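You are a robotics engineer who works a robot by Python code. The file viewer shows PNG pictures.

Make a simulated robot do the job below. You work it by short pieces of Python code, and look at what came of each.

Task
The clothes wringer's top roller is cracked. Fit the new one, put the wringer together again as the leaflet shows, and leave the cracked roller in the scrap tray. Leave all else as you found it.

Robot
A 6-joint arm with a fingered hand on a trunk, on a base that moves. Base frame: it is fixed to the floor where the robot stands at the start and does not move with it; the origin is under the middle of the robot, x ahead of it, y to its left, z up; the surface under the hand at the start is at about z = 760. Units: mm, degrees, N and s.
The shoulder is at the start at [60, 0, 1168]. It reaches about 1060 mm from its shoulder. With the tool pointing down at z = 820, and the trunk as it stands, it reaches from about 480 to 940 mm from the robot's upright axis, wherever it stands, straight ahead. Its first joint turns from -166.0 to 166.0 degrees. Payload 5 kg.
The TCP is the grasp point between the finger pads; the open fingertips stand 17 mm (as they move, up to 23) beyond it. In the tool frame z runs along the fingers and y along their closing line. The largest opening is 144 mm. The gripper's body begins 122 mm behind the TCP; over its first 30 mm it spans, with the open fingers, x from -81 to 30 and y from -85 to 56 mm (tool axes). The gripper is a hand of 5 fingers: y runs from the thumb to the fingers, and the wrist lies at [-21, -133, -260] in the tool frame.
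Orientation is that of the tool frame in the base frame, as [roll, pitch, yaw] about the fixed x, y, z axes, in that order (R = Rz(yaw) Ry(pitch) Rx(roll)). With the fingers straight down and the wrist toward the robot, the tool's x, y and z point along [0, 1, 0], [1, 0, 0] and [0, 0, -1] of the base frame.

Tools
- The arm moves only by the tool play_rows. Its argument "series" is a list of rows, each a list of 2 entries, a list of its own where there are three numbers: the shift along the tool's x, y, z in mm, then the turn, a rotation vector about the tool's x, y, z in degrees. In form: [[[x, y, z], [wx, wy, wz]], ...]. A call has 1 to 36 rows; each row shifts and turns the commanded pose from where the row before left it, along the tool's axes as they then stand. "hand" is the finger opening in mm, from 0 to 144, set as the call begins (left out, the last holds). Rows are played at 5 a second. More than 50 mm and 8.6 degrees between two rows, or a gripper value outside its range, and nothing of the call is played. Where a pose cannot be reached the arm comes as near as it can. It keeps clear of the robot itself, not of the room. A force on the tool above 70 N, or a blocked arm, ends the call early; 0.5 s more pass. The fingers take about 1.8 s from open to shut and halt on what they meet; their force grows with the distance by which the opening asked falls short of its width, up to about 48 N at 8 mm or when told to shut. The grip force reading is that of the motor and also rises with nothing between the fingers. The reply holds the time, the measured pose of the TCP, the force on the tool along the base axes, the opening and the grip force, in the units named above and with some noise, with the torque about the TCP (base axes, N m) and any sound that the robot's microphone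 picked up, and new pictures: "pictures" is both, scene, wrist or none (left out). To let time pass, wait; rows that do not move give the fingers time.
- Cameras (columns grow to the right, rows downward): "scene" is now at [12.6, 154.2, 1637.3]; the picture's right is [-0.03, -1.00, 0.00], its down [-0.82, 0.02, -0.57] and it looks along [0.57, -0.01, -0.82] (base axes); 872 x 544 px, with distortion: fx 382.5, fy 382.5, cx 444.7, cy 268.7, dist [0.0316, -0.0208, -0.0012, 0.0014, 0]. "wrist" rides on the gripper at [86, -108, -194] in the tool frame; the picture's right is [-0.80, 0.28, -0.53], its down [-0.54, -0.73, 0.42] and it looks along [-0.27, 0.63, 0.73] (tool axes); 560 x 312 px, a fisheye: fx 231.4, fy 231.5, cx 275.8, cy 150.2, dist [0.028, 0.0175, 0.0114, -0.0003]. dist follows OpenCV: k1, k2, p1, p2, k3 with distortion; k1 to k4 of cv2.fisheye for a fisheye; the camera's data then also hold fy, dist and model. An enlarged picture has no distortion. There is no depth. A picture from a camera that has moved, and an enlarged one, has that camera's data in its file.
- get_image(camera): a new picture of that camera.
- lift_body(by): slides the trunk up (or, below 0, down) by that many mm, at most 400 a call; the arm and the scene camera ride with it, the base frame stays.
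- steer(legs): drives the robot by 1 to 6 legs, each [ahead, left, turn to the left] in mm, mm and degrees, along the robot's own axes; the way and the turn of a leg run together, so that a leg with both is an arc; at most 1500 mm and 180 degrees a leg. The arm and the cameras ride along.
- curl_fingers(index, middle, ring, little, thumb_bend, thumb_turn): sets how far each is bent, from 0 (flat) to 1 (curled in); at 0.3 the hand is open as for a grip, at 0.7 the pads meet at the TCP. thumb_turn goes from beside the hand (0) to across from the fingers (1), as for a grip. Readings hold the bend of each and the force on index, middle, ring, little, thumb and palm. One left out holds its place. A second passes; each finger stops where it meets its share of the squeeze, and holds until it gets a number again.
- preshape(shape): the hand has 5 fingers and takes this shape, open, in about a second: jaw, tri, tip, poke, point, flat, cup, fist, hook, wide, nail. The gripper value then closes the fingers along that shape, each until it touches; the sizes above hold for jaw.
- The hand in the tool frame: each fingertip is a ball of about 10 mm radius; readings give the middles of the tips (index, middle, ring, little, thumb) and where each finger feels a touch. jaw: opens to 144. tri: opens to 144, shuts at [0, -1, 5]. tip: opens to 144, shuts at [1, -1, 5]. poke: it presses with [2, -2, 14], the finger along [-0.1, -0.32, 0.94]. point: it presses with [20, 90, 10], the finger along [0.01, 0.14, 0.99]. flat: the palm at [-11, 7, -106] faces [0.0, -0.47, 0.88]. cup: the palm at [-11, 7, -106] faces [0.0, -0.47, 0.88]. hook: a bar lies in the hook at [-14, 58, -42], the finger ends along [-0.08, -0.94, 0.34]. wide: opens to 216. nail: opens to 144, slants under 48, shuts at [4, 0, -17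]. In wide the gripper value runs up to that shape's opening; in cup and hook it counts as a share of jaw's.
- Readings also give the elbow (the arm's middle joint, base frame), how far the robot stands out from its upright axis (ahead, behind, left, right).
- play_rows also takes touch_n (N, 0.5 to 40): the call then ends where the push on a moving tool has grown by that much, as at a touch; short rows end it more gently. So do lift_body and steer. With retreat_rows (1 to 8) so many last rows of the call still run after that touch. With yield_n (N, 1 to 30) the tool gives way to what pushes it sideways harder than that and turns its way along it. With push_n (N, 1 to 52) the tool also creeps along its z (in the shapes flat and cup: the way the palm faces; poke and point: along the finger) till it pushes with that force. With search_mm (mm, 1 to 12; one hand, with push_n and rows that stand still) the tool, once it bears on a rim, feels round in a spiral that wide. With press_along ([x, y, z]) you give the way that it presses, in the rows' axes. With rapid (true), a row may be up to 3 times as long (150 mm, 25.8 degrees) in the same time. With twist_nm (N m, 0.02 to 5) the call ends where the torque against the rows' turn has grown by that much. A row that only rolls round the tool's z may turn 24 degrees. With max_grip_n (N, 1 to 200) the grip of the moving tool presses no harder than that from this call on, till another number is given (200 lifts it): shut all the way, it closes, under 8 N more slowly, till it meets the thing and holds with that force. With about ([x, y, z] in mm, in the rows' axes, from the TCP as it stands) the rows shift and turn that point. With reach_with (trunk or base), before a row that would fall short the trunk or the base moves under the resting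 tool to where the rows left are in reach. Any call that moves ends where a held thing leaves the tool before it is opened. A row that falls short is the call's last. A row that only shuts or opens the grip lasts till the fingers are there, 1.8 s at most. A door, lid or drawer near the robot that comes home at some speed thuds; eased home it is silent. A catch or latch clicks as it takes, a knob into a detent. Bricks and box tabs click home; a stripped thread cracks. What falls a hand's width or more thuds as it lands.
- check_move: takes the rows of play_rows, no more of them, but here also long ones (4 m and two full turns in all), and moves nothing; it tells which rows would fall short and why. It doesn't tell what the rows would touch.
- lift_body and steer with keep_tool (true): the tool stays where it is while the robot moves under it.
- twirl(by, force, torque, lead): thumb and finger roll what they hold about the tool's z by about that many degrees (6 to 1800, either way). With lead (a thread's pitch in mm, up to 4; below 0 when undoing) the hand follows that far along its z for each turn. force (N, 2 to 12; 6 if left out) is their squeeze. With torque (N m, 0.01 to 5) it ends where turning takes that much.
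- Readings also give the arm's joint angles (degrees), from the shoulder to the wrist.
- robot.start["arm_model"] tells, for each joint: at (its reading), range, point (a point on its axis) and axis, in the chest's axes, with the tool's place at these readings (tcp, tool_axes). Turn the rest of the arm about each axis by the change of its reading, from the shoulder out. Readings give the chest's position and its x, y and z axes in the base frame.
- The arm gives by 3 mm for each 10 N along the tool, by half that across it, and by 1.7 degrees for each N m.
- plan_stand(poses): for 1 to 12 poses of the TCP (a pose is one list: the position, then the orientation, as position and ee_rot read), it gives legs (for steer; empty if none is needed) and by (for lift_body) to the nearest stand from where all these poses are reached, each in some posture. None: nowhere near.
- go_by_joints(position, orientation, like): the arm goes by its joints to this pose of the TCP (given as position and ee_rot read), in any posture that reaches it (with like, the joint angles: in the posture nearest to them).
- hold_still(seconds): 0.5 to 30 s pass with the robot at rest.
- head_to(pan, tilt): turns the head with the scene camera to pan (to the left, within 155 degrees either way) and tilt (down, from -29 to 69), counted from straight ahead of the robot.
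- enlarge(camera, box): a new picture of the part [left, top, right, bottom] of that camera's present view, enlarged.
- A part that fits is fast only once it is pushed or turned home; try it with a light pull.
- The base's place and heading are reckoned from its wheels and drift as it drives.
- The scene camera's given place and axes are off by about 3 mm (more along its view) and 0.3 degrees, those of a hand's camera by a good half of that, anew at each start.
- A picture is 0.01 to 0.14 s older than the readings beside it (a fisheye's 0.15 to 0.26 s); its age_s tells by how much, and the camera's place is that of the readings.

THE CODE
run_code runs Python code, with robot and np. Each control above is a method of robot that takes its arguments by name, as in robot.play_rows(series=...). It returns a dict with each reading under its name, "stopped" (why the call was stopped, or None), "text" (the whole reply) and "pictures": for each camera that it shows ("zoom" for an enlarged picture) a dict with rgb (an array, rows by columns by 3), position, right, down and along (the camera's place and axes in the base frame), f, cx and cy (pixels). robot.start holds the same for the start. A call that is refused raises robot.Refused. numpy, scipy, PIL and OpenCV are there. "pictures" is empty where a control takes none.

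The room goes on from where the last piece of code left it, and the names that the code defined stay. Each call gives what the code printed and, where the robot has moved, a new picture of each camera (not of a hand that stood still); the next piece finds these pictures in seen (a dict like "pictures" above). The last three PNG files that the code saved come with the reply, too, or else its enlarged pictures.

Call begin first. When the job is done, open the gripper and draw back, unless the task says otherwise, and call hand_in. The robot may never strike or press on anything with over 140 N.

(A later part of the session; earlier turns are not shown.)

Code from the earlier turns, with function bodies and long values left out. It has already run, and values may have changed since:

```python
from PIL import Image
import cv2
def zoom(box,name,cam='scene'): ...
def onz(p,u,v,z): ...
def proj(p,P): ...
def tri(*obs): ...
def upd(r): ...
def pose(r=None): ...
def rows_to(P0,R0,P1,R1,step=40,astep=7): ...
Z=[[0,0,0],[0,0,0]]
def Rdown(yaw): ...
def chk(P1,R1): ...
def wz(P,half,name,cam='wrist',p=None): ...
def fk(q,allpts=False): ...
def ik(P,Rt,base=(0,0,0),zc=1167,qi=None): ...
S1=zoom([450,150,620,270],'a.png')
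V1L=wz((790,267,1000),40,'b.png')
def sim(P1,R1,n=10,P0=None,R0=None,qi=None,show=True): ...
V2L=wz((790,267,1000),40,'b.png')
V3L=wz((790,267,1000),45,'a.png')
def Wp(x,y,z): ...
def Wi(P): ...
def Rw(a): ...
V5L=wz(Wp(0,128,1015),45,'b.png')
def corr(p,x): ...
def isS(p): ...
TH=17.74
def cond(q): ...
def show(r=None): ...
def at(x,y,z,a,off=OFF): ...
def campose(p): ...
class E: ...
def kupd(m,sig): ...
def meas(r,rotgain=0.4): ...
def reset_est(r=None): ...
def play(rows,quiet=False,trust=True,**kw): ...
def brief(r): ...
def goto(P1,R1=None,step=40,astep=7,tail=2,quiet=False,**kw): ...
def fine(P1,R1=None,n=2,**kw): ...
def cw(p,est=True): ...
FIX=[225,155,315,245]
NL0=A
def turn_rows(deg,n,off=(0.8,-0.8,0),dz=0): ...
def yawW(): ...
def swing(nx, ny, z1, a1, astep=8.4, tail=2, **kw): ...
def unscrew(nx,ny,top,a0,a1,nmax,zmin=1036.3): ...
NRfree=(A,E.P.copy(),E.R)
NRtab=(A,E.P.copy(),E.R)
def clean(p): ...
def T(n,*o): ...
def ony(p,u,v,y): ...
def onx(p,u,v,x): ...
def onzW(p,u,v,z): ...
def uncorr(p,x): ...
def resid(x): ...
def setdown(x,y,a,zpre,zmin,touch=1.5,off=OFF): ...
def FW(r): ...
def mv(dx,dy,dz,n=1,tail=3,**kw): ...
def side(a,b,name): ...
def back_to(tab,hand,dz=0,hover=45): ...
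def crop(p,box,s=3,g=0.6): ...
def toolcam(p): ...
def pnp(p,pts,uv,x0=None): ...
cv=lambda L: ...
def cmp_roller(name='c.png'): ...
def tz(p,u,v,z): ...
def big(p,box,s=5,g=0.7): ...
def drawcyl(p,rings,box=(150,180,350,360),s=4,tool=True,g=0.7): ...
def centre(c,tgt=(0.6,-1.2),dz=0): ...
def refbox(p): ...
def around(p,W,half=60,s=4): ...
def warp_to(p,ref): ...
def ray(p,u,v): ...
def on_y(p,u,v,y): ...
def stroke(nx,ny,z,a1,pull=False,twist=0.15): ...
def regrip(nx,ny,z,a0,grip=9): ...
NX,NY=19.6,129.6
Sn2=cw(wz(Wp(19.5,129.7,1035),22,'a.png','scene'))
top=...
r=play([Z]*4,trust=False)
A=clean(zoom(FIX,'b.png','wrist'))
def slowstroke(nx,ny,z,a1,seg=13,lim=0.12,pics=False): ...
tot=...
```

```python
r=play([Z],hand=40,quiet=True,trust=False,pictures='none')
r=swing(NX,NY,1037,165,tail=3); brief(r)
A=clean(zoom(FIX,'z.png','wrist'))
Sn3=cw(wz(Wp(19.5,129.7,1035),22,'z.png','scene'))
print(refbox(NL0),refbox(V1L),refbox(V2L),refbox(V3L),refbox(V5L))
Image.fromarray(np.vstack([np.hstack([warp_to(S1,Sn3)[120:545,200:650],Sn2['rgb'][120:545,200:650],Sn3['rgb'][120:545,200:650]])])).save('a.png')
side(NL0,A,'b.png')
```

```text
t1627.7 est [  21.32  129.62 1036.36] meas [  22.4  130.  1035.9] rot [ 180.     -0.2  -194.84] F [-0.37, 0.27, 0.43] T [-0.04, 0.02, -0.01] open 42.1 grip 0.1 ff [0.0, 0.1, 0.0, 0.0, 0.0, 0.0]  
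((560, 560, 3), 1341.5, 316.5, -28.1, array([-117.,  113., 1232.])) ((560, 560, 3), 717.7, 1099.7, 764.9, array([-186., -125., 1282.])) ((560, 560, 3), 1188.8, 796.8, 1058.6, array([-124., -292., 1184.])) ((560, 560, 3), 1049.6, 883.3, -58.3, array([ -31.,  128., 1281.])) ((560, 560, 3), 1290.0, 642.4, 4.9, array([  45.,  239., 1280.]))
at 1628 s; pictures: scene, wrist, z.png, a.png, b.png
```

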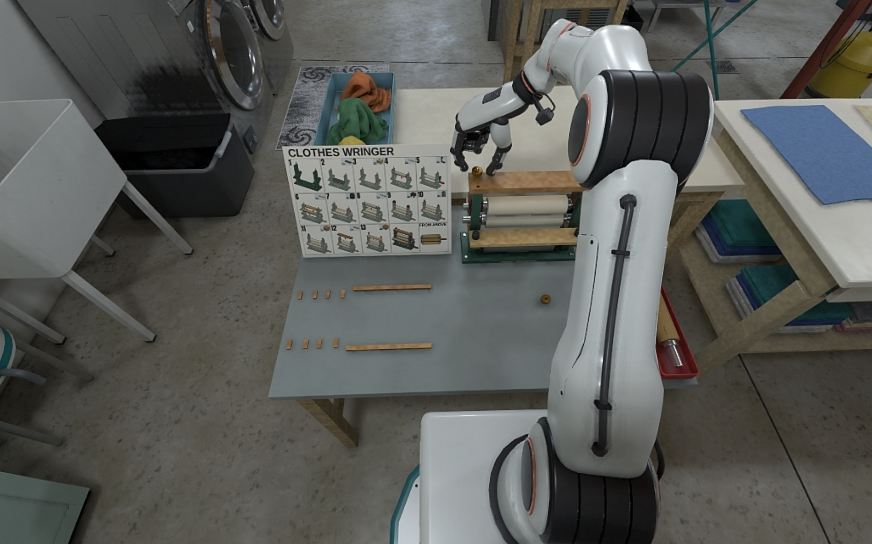

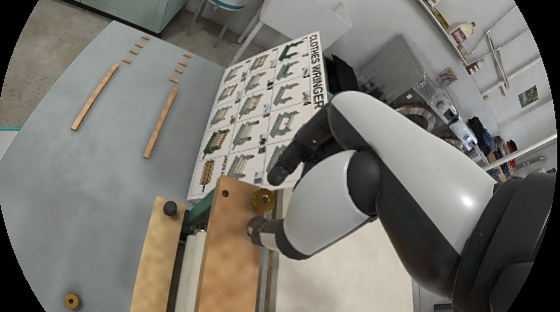

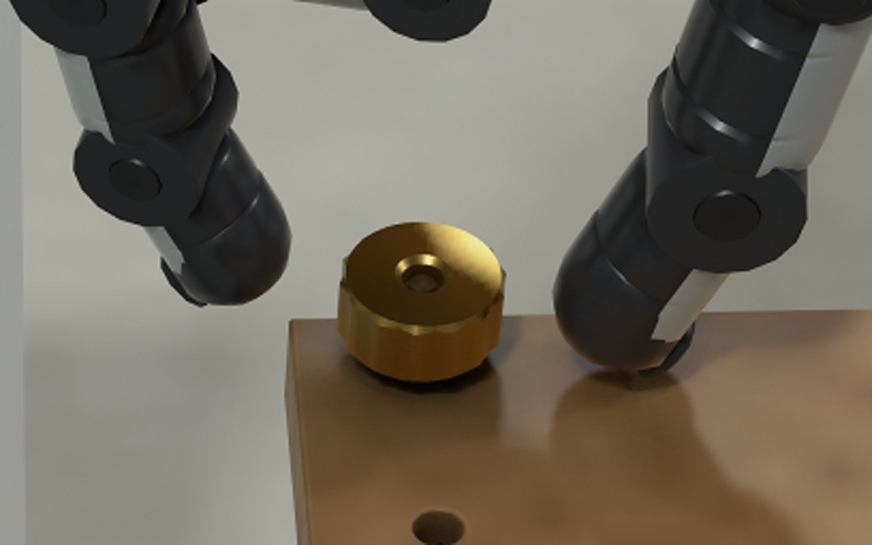

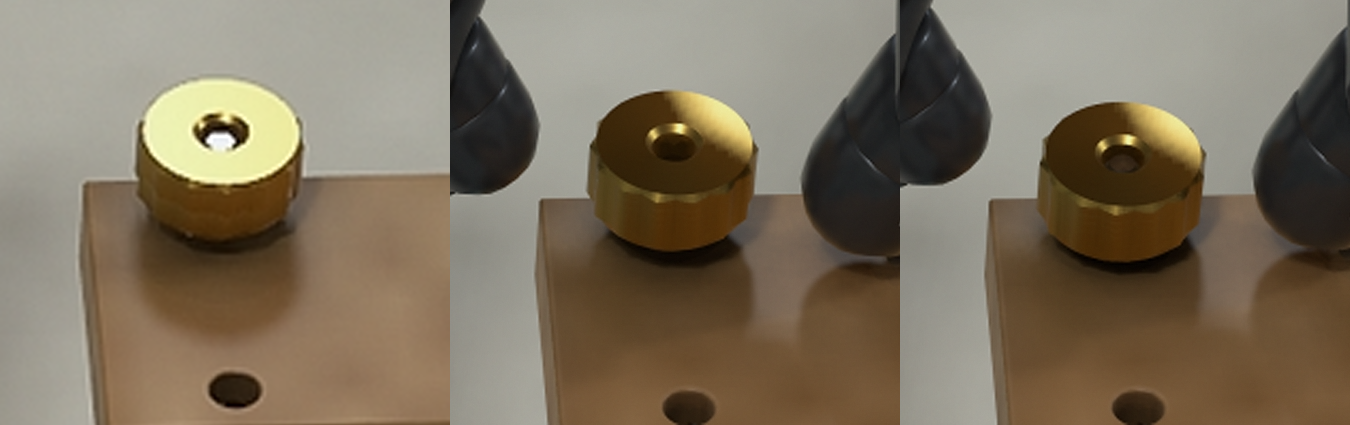

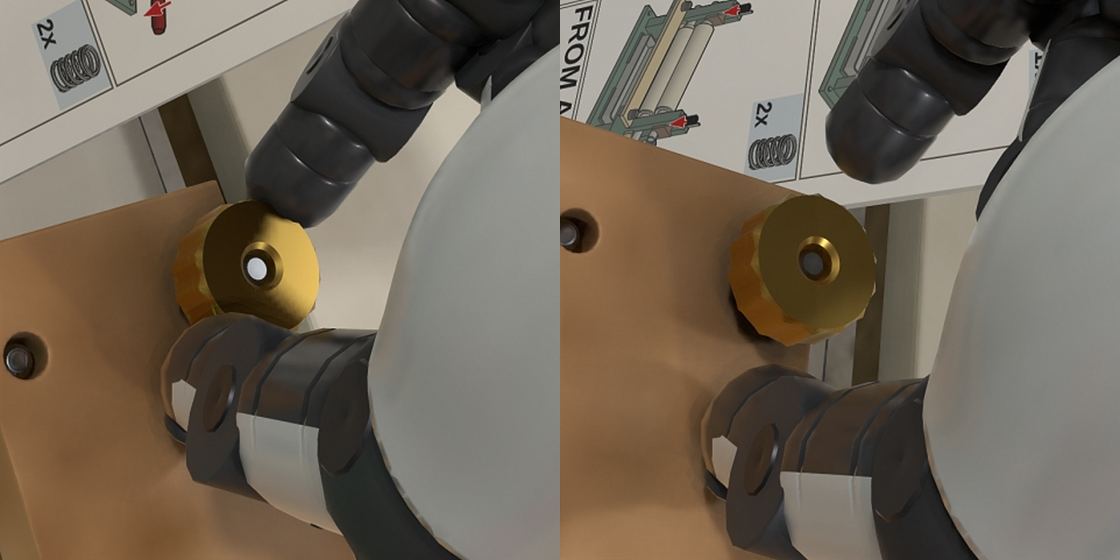

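```python
c=tz(A,259,259,E.P[2]-1034.3); print(c)
r=centre(c,(0.5,-0.8))
A0=clean(zoom(FIX,'z.png','wrist'))
r=play([Z]*3,hand=0,max_grip_n=15,trust=False); show()
def snug(steps,deg=5,lim=0.2,W=(19.5,129.7,1032),scene=True):
    ims=[];ims2=[]
    def pic():
        ims.append(crop(zoom(FIX,'z.png','wrist'),(170,180,350,360),1.5,0.7))
        if scene: ims2.append(cv2.resize(around(cw(wz(Wp(*W),22,'z.png','scene')),W,110,1),(270,270),interpolation=cv2.INTER_CUBIC))
    pic()
    for i in range(steps):
        r=play(turn_rows(deg,2,off=(0.5,-0.8,0))+[Z]*3,quiet=True,trust=False,pictures='none')
        Tz=np.mean([r['wrist_torque'][2]]+[upd(robot.hold_still(seconds=0.5))['wrist_torque'][2] for j in range(2)])
        print(f"  a {yawW():.0f} meas {(r['ee_rot'][2]-TH)%360:.1f} Tz {Tz:.3f} FW {FW(r).round(1)} open {r['opening']} ff {r['finger forces'][0]},{r['finger forces'][4]} {r.get('sound','')} {r['stopped'] or ''}")
        pic()
        if Tz>lim or r['stopped']: break
    rows=[np.hstack(ims)]+([np.hstack(ims2)] if scene else [])
    Image.fromarray(np.vstack(rows)).save('a.png')
snug(6)
```

```text
[ 3.9  -0.41  2.06]
shift [-3.18  1.26  0.  ]
est [  18.1  130.9 1036.4] meas [  19.5  131.4 1035.9] FW [-0.3 -0.2 -0.1] T [-0.05, 0.01, 0.01] open 42.1 ff [0.0, 0.0, 0.1, 0.0, 0.1, 0.0] 
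t1630.7 est [  18.14  130.88 1036.36] meas [  19.   131.5 1035.8] rot [ 179.9    -0.2  -194.84] F [0.12, 0.35, 0.21] T [-0.02, -0.02, -0.04] open 20.6 grip 6.9 ff [12.1, 0.1, 0.1, 0.1, 10.3, 0.0]  
W [  19.01  131.55 1035.8 ] yaw -194.8 tips [1.3, 19.2, 6.3] [0.2, -23.6, 4.2] touch [[0.2, 12.5, 6.4], None, None, None, [-1.9, -14.2, 3.5]] mean [0.12, 0.35, 0.21] q [6.8, 38.9, 0.0, 73.6, 17.5, 80.2, -121.0]
  a 160 meas 160.4 Tz -0.030 FW [0.5 2.1 0.1] open 20.9 ff 13.5,11.0  
  a 155 meas 155.0 Tz 0.043 FW [0.3 2.  0.2] open 21.0 ff 13.2,11.2  
  a 150 meas 150.3 Tz 0.083 FW [1.6 2.2 0.3] open 19.3 ff 14.3,12.3  
  a 145 meas 145.2 Tz 0.110 FW [ 0.1 -0.2 -0.3] open 19.4 ff 13.5,13.0  
  a 140 meas 140.5 Tz 0.147 FW [1.8 0.  0. ] open 19.4 ff 13.9,13.1  
  a 135 meas 135.5 Tz 0.167 FW [ 0.3 -0.9  0.5] open 19.0 ff 12.9,13.7
at 1644 s; pictures: scene, wrist, z.png, a.png
```

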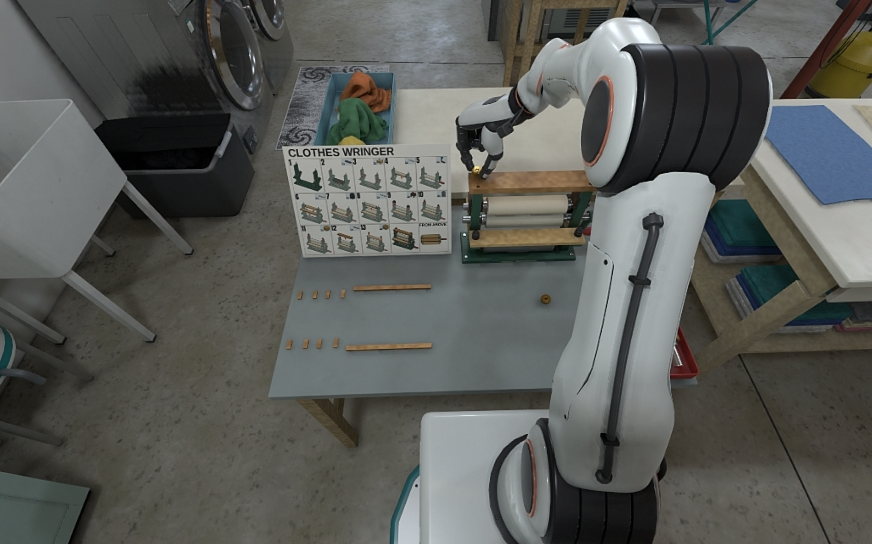

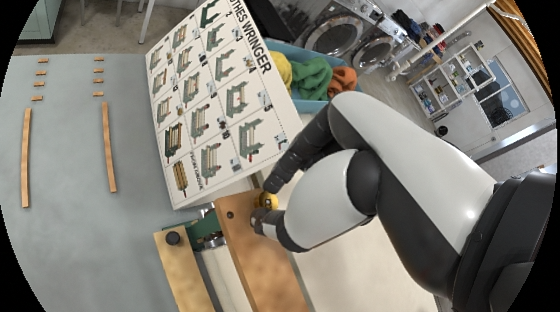

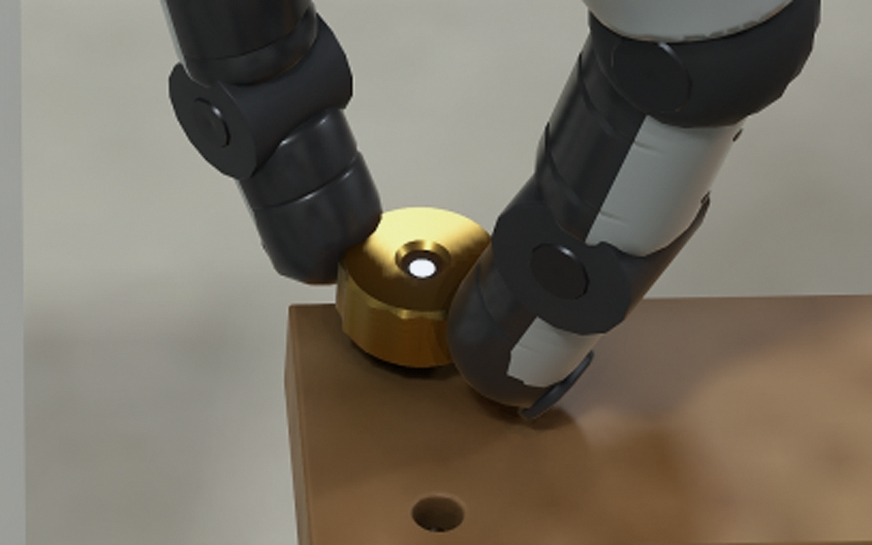

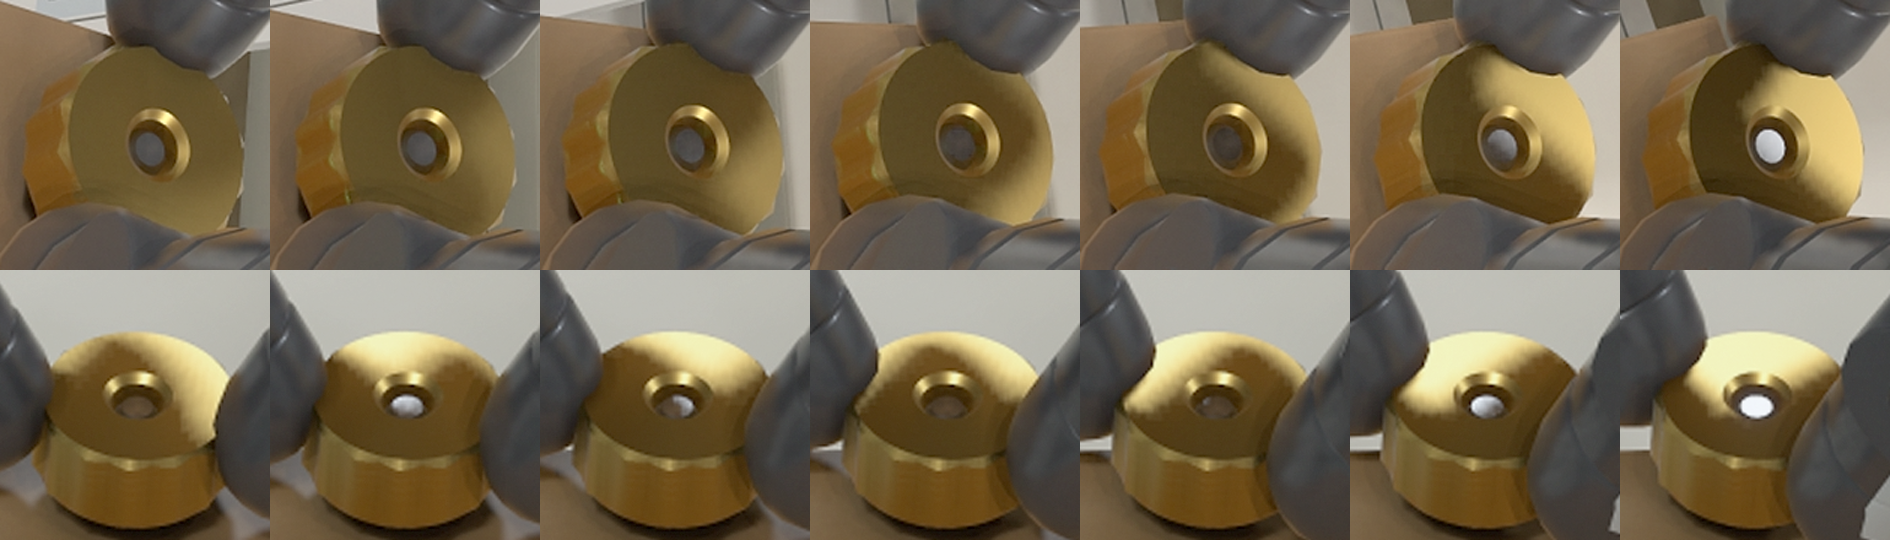

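```python
snug(2,lim=0.2)
W_=(19.5,129.7,1032)
i1=around(cw(wz(Wp(*W_),22,'z.png','scene')),W_,110,3)
r=play([Z]*3,hand=40,trust=False)
i2=around(cw(wz(Wp(*W_),22,'z.png','scene')),W_,110,3)
r=mv(0,0,40,n=8,touch_n=3)
i3=around(cw(wz(Wp(*W_),22,'z.png','scene')),W_,110,3)
Image.fromarray(np.hstack([i1,i2,i3])).save('b.png')
```

```text
a 130 meas 130.5 Tz 0.173 FW [ 0.  -1.   0.2] open 19.1 ff 13.2,13.9  
  a 125 meas 125.7 Tz 0.160 FW [ 1.6 -0.5  0.1] open 19.1 ff 14.2,13.0  
t1649.9 est [  18.39  130.28 1036.36] meas [  18.9  131.4 1036.1] rot [-179.9    -0.2   125.26] F [0.63, 0.1, 0.16] T [-0.02, 0.01, -0.01] open 38.0 grip 0.0 ff [0.0, 0.0, 0.0, 0.0, 0.0, 0.0]  
est [  18.4  130.3 1076.4] meas [  20.3  131.7 1076.3] FW [-0.2 -0.3  0.5] T [0.01, 0.02, 0.02] open 38.0 ff [0.0, 0.0, 0.1, 0.1, 0.1, 0.0]
at 1652 s; pictures: scene, wrist, a.png, z.png, b.png
```

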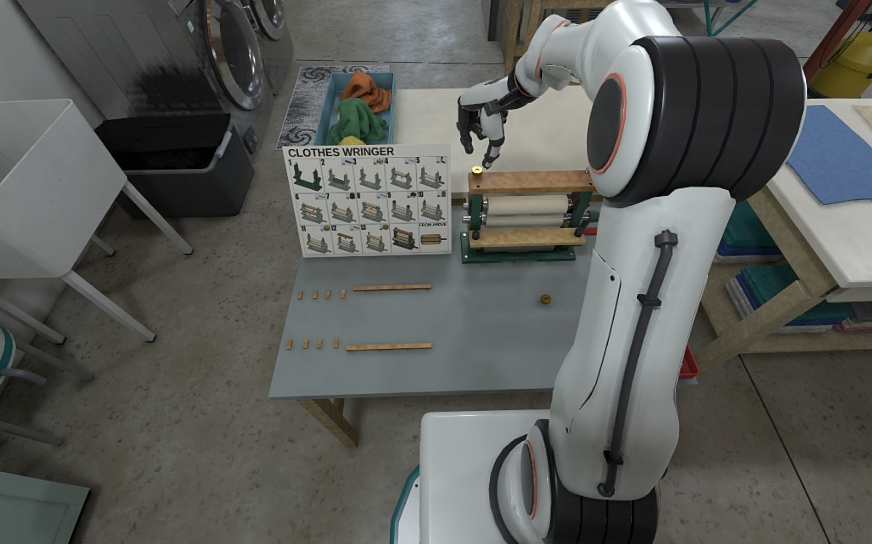

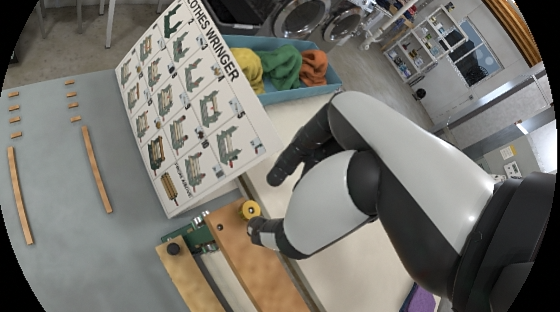

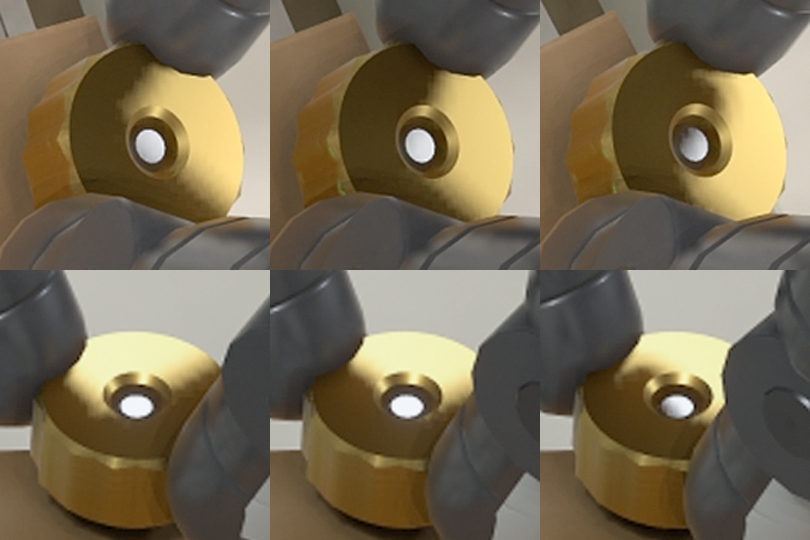

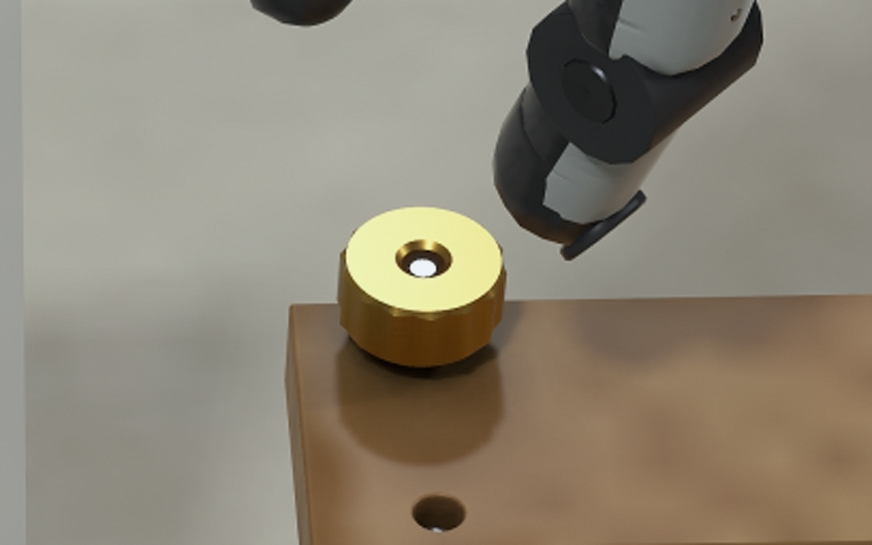

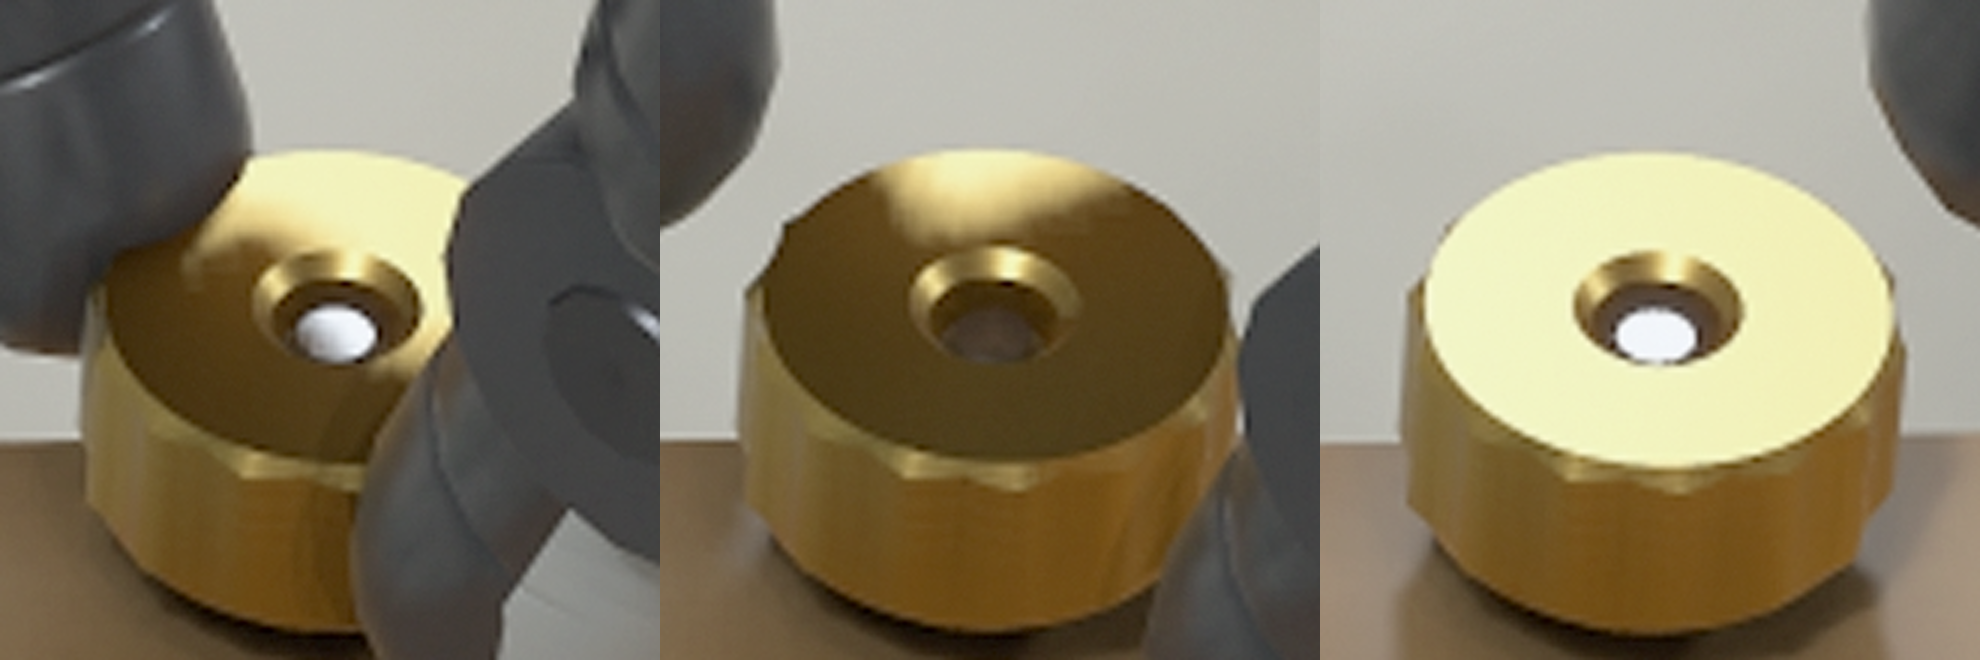

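```python
r=goto(*at(-170,-45,1085,150),hand=42)
r=back_to(NRtab,42,dz=0.5); show()
A=clean(zoom(FIX,'z.png','wrist')); side(NRtab[0],A,'a.png')
```

```text
t1654.2 est [-169.14  -44.26 1084.62] meas [-168.7  -44.4 1085.1] rot [179.7    0.2  149.66] F [-1.56, -0.89, 0.12] T [-0.03, 0.02, 0.01] open 43.2 grip 0.0 ff [0.0, 0.1, 0.0, 0.0, 0.0, 0.1]  
t1656.6 est [-183.54  -49.95  848.79] meas [-184.   -49.9  848.6] rot [179.8   -0.1  149.66] F [0.37, 0.25, -0.56] T [-0.01, 0.04, -0.02] open 43.2 grip 0.1 ff [0.0, 0.0, 0.0, 0.0, 0.0, 0.0]  
t1658.4 est [-183.88  -49.64  823.62] meas [-183.7  -49.2  823.4] rot [-179.9     0.1   149.86] F [-0.07, 0.31, -0.3] T [0.01, 0.03, 0.02] open 43.2 grip 0.1 ff [0.0, 0.0, 0.0, 0.0, 0.0, 0.0]  
t1662.0 est [-184.05  -49.76  781.37] meas [-184.7  -48.6  781.2] rot [-179.9     0.1   149.96] F [-0.54, -0.17, -0.28] T [-0.04, 0.02, -0.02] open 43.2 grip 0.0 ff [0.1, 0.0, 0.0, 0.0, 0.1, 0.1]  
t1662.9 est [-184.07  -49.8   779.3 ] meas [-184.2  -49.8  780.9] rot [-179.9     0.1   149.96] F [-0.01, 0.52, 0.14] T [-0.01, 0.0, 0.01] open 43.2 grip 0.1 ff [0.0, 0.1, 0.0, 0.0, 0.0, 0.1]  
W [-184.2   -49.76  780.9 ] yaw 150.0 tips [0.6, 30.4, 5.2] [0.4, -32.4, 4.4] touch None mean [-0.01, 0.52, 0.14] q [31.6, 43.3, 0.0, 112.3, 46.6, 51.2, -157.2]
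at 1663 s; pictures: scene, wrist, z.png, a.png
```

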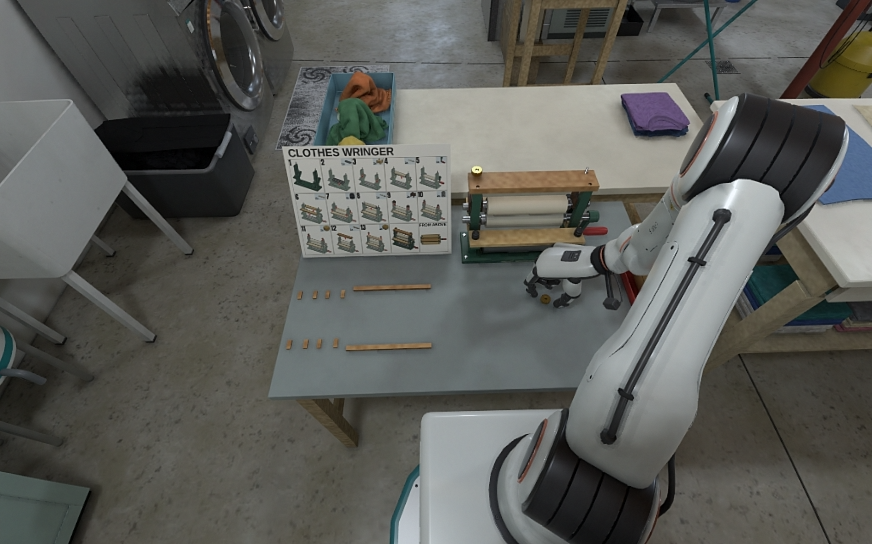

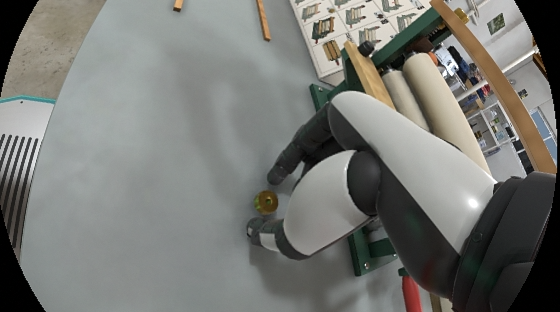

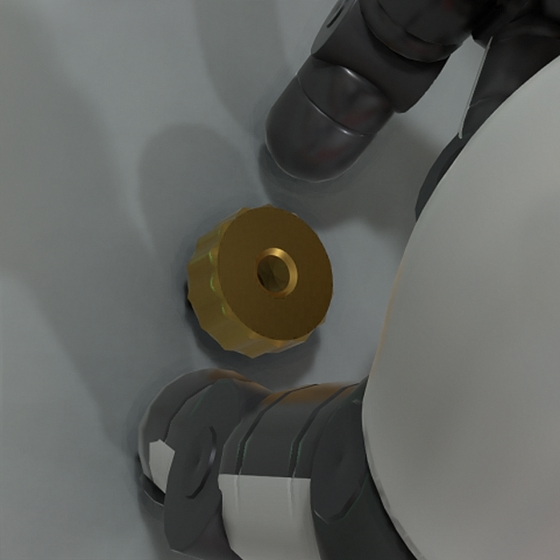

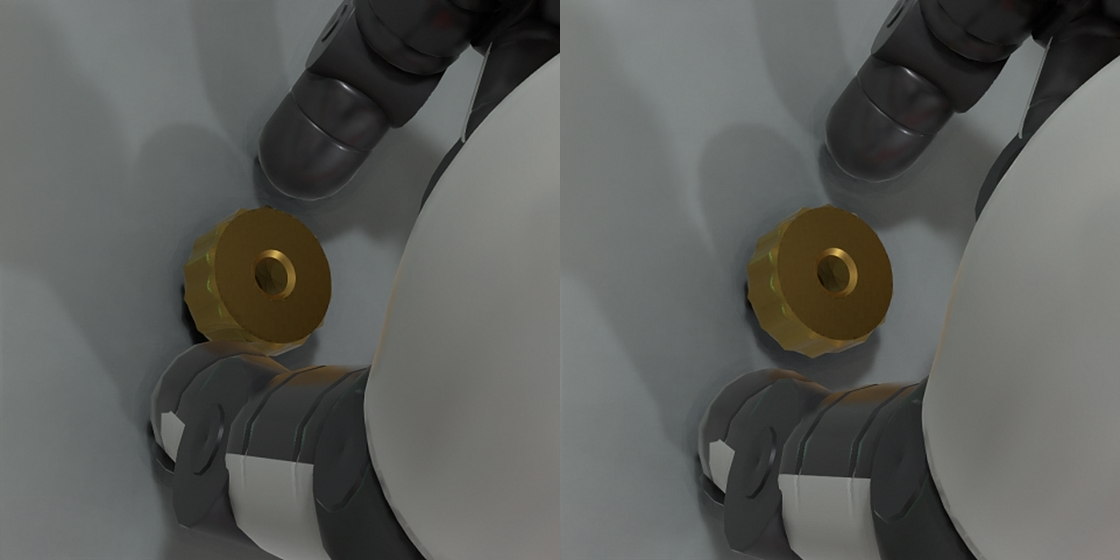

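```python
print(tz(A,277,272,2))
r=mv(0,0,-0.3)
r=play([Z]*4,hand=0,max_grip_n=9,trust=False); show()
r=mv(0,0,30,n=6)
if r['opening']>14 and r['finger forces'][0]>3:
    r=goto(*at(-175,-50,1090,148))
    r=goto(*at(19.4,-129.2,1090,145))
    r=fine(*at(19.4,-129.2,1080,145),n=2)
A=clean(zoom(FIX,'b.png','wrist')); show()
Sn=cw(wz(Wp(19.4,-129.2,1055),30,'a.png','scene'))
```

```text
[-0.14 -0.82  2.  ]
est [-184.1  -49.8  779. ] meas [-184.2  -49.8  780.9] FW [-0.2 -0.  -0.2] T [0.04, -0.03, 0.01] open 43.2 ff [0.1, 0.0, 0.0, 0.0, 0.1, 0.1] 
t1666.3 est [-184.07  -49.8   779.  ] meas [-184.2  -49.8  780.8] rot [-179.9     0.1   149.96] F [-0.16, 0.04, 0.12] T [-0.03, -0.01, 0.0] open 21.2 grip 9.3 ff [7.5, 0.1, 0.0, 0.0, 7.5, 0.0]  
W [-184.2   -49.76  780.8 ] yaw 150.0 tips [0.3, 21.4, 5.7] [-0.3, -19.6, 4.3] touch [[0.9, 14.7, 4.8], None, None, None, [-0.6, -9.9, 3.8]] mean [-0.16, 0.04, 0.12] q [31.6, 43.3, 0.0, 112.3, 46.6, 51.2, -157.3]
est [-184.1  -49.8  809. ] meas [-183.7  -48.8  808.3] FW [-0.1 -0.3 -0.2] T [0.0, -0.02, 0.0] open 21.2 ff [7.3, 0.0, 0.0, 0.1, 7.3, 0.0] 
t1670.4 est [-174.34  -48.8  1090.52] meas [-174.   -48.4 1091.5] rot [179.9    0.4  147.76] F [-0.64, -0.18, 0.8] T [-0.04, 0.03, 0.04] open 21.1 grip 8.6 ff [7.2, 0.0, 0.0, 0.0, 7.2, 0.0]  
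t1672.1 est [  20.75 -128.85 1090.11] meas [  20.5 -128.7 1089.9] rot [-179.8    -0.1   145.26] F [1.19, -0.1, -0.17] T [0.04, 0.01, 0.04] open 21.1 grip 8.9 ff [7.3, 0.0, 0.0, 0.1, 7.3, 0.0]  
t1673.8 est [  20.28 -128.97 1079.92] meas [  20.5 -129.  1079.9] rot [179.7   -0.3  144.76] F [-0.3, 0.26, -0.33] T [0.01, 0.01, 0.02] open 21.1 grip 9.2 ff [7.1, 0.0, 0.0, 0.0, 7.2, 0.0]  
W [  20.49 -129.   1079.9 ] yaw 144.8 tips [-0.2, 19.6, 5.2] [1.2, -20.2, 4.0] touch [[1.9, 13.2, 4.7], None, None, None, [0.5, -10.4, 3.7]] mean [-0.3, 0.26, -0.33] q [28.4, 43.7, 0.0, 59.6, 11.8, 90.3, -119.7]
at 1674 s; pictures: scene, wrist, b.png, a.png
```

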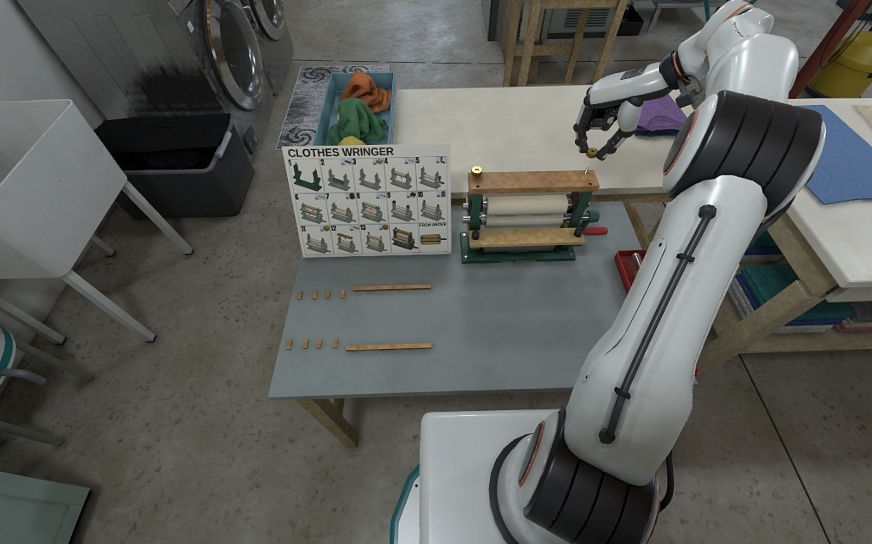

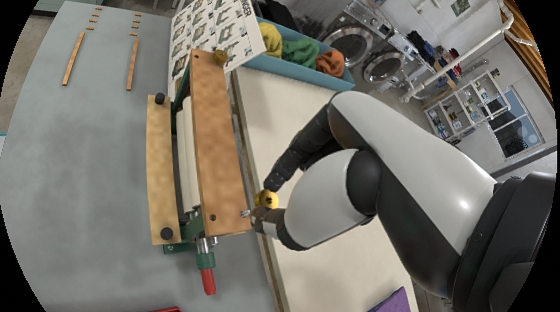

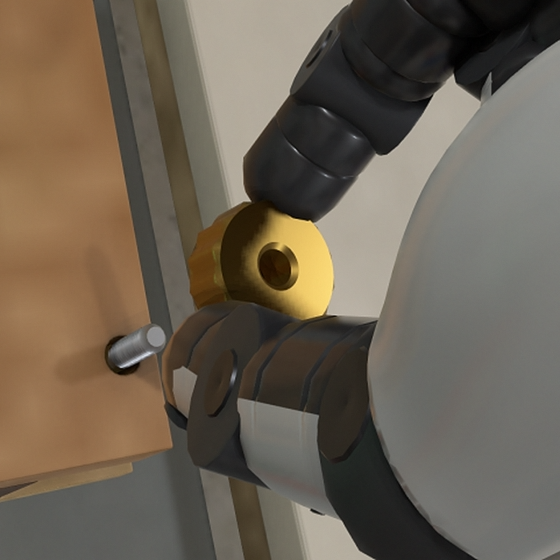

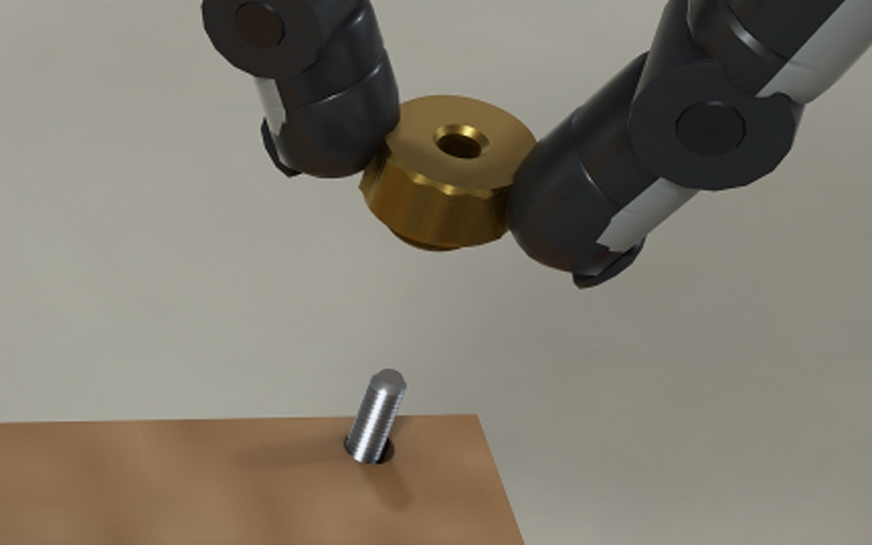

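```python
n_=T('nut',(A,278,266),(Sn,461,140.5)); s_=T('stud',(A,156,336.5),(Sn,389,377)); print(s_-n_)
c1=tz(A,278,266,1.8); st=tz(A,156,336.5,E.P[2]-1031.6); print(c1,st)
d=s_-n_
r=mv(d[0],d[1],0)
r=mv(0,0,1054-E.P[2],n=6,touch_n=2)
A=clean(zoom(FIX,'b.png','wrist'))
Sn2=cw(wz(Wp(19.4,-129.2,1040),22,'a.png','scene'))
```

```text
nut [  22.3 -128.1 1075.3] [0.1, 0.1]
stud [  20.  -129.8 1029.9] [0.2, 0.2]
[ -2.25  -1.75 -45.4 ]
[0.14 0.19 1.8 ] [ 0.28 -1.9  48.32]
est [  18.  -130.7 1079.9] meas [  17.7 -130.8 1079.7] FW [-0.2 -0.3 -0.6] T [-0.05, -0.05, 0.02] open 21.1 ff [7.2, 0.0, 0.0, 0.0, 7.2, 0.0] 
est [  18.  -130.7 1054. ] meas [  17.  -130.2 1054.2] FW [-0.2 -0.  -0. ] T [-0.01, 0.02, -0.01] open 21.1 ff [7.2, 0.1, 0.1, 0.0, 7.1, 0.0]
at 1677 s; pictures: scene, wrist, b.png, a.png
```

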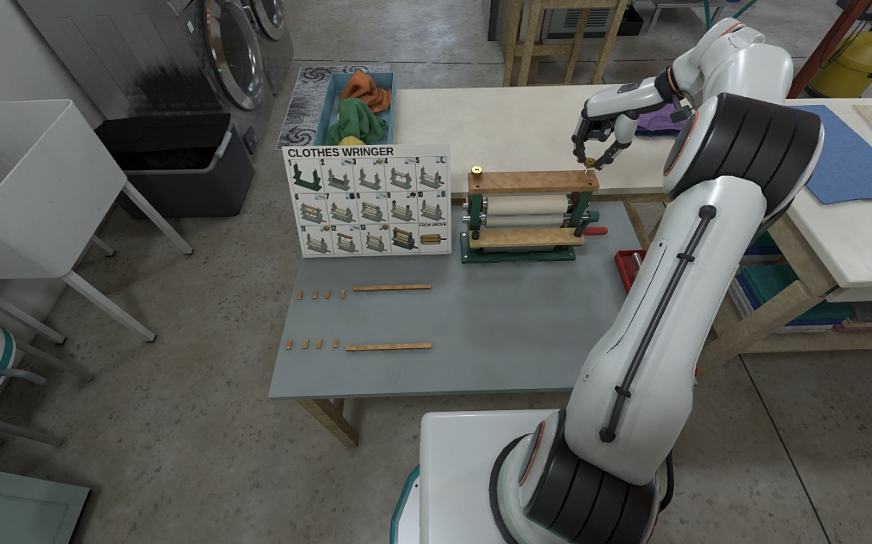

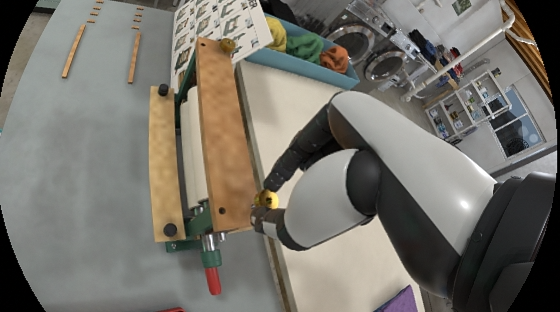

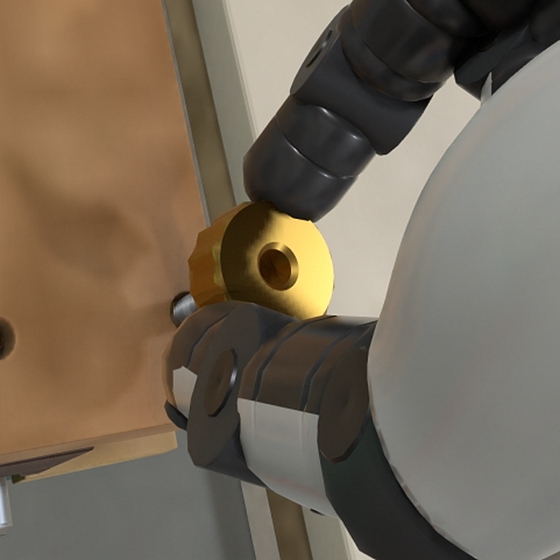

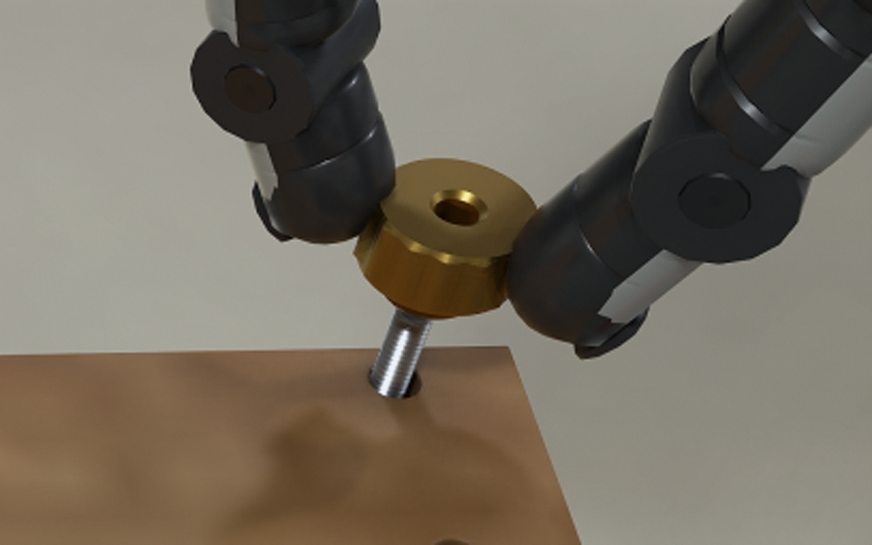

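```python
def to_pic(p,q,u,v): s_=q['f']/p['f']; return (u-p['cx'])*s_+q['cx'],(v-p['cy'])*s_+q['cy']
print('hole',to_pic(Sn2,Sn,395,383))
stw=onzW(Sn,389,377,1031.6); print('stud',stw,'hole',onzW(Sn,370,447,1017.2))
for zt in (1051.2,1052.2,1053.2): print('nut now',onzW(Sn,*to_pic(Sn2,Sn,459,208),zt)-stw)
print('nut before',onzW(Sn,461,140.5,1078.1)-stw)
# draw the stud's axis
im=crop(Sn2,(300,130,600,430),3,0.8).copy()
for z in np.arange(1017,1056,1.0):
    u,v=to_pic(Sn,Sn2,*proj(Sn,Wp(stw[0],stw[1],z))[0]); cv2.circle(im,(int((u-300+.5)*3),int((v-130+.5)*3)),2,(0,255,255) if z not in (1032,1052,1035) else (255,0,0),-1)
im2=drawcyl(A,[(c1,12.3,(255,0,0)),(c1+[0,0,11],12.3,(0,255,0)),(np.r_[c1[:2],E.P[2]-1017.2],4.6,(0,255,255)),(np.r_[c1[:2],E.P[2]-1017.2],3,(0,255,255))],box=(130,170,355,395),s=4)
Image.fromarray(np.hstack([im,im2])).save('a.png')
```

```text
hole (369.33808901423936, 448.7037903281282)
stud [  18.33 -128.79 1031.6 ] hole [  17.94 -129.85 1017.2 ]
nut now [-0.58 -0.58 19.6 ]
nut now [-1.78  0.03 20.6 ]
nut now [-2.97  0.63 21.6 ]
nut before [ 0.64  2.46 46.5 ]
at 1677 s; pictures: a.png
```

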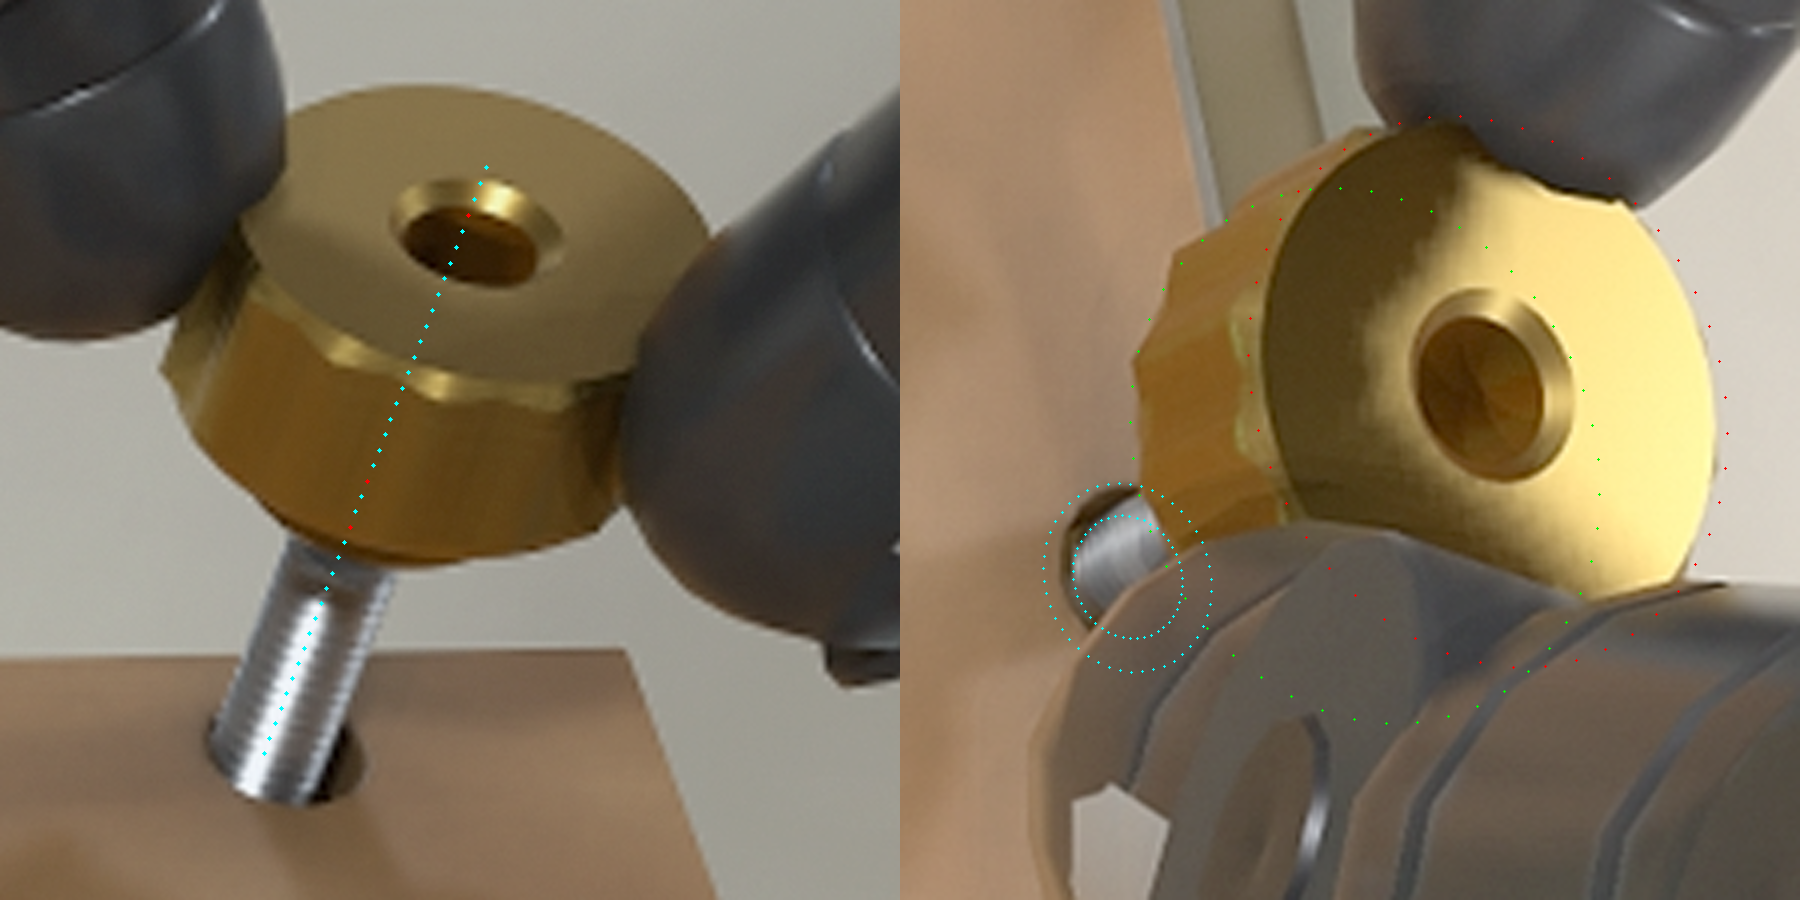

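```python
r=mv(0.7,0.55,0)
r=mv(0,0,1046-E.P[2],n=10,touch_n=1.5)
if not r['stopped']: r=mv(0,0,1038.8-E.P[2],n=10,touch_n=2)
r=mv(0,0,0,tail=4)
A=clean(zoom(FIX,'z.png','wrist')); side(NRfree[0],A,'b.png')
Sn2=cw(wz(Wp(19.4,-129.2,1035),22,'a.png','scene'))
```

```text
est [  18.7 -130.2 1054. ] meas [  17.1 -129.7 1054. ] FW [ 0.2  0.1 -0.2] T [0.0, -0.01, 0.03] open 21.1 ff [7.2, 0.0, 0.0, 0.0, 7.3, 0.0] 
est [  18.7 -130.2 1046. ] meas [  17.2 -130.1 1045.8] FW [ 0.3 -0.4 -0.3] T [-0.01, 0.0, -0.02] open 21.1 ff [7.0, 0.0, 0.0, 0.0, 7.4, 0.0] 
est [  18.7 -130.2 1041.1] meas [  19.2 -130.5 1041.1] FW [-1.6  0.7 -2.8] T [-0.03, 0.03, 0.03] open 21.1 ff [6.6, 0.0, 0.0, 0.0, 7.3, 0.0] STOP
est [  18.7 -130.2 1041.1] meas [  19.2 -130.5 1041.1] FW [-1.7  0.1 -1.9] T [0.01, -0.02, 0.0] open 21.1 ff [6.7, 0.0, 0.0, 0.0, 7.4, 0.0]
at 1684 s; pictures: scene, wrist, z.png, b.png, a.png
```

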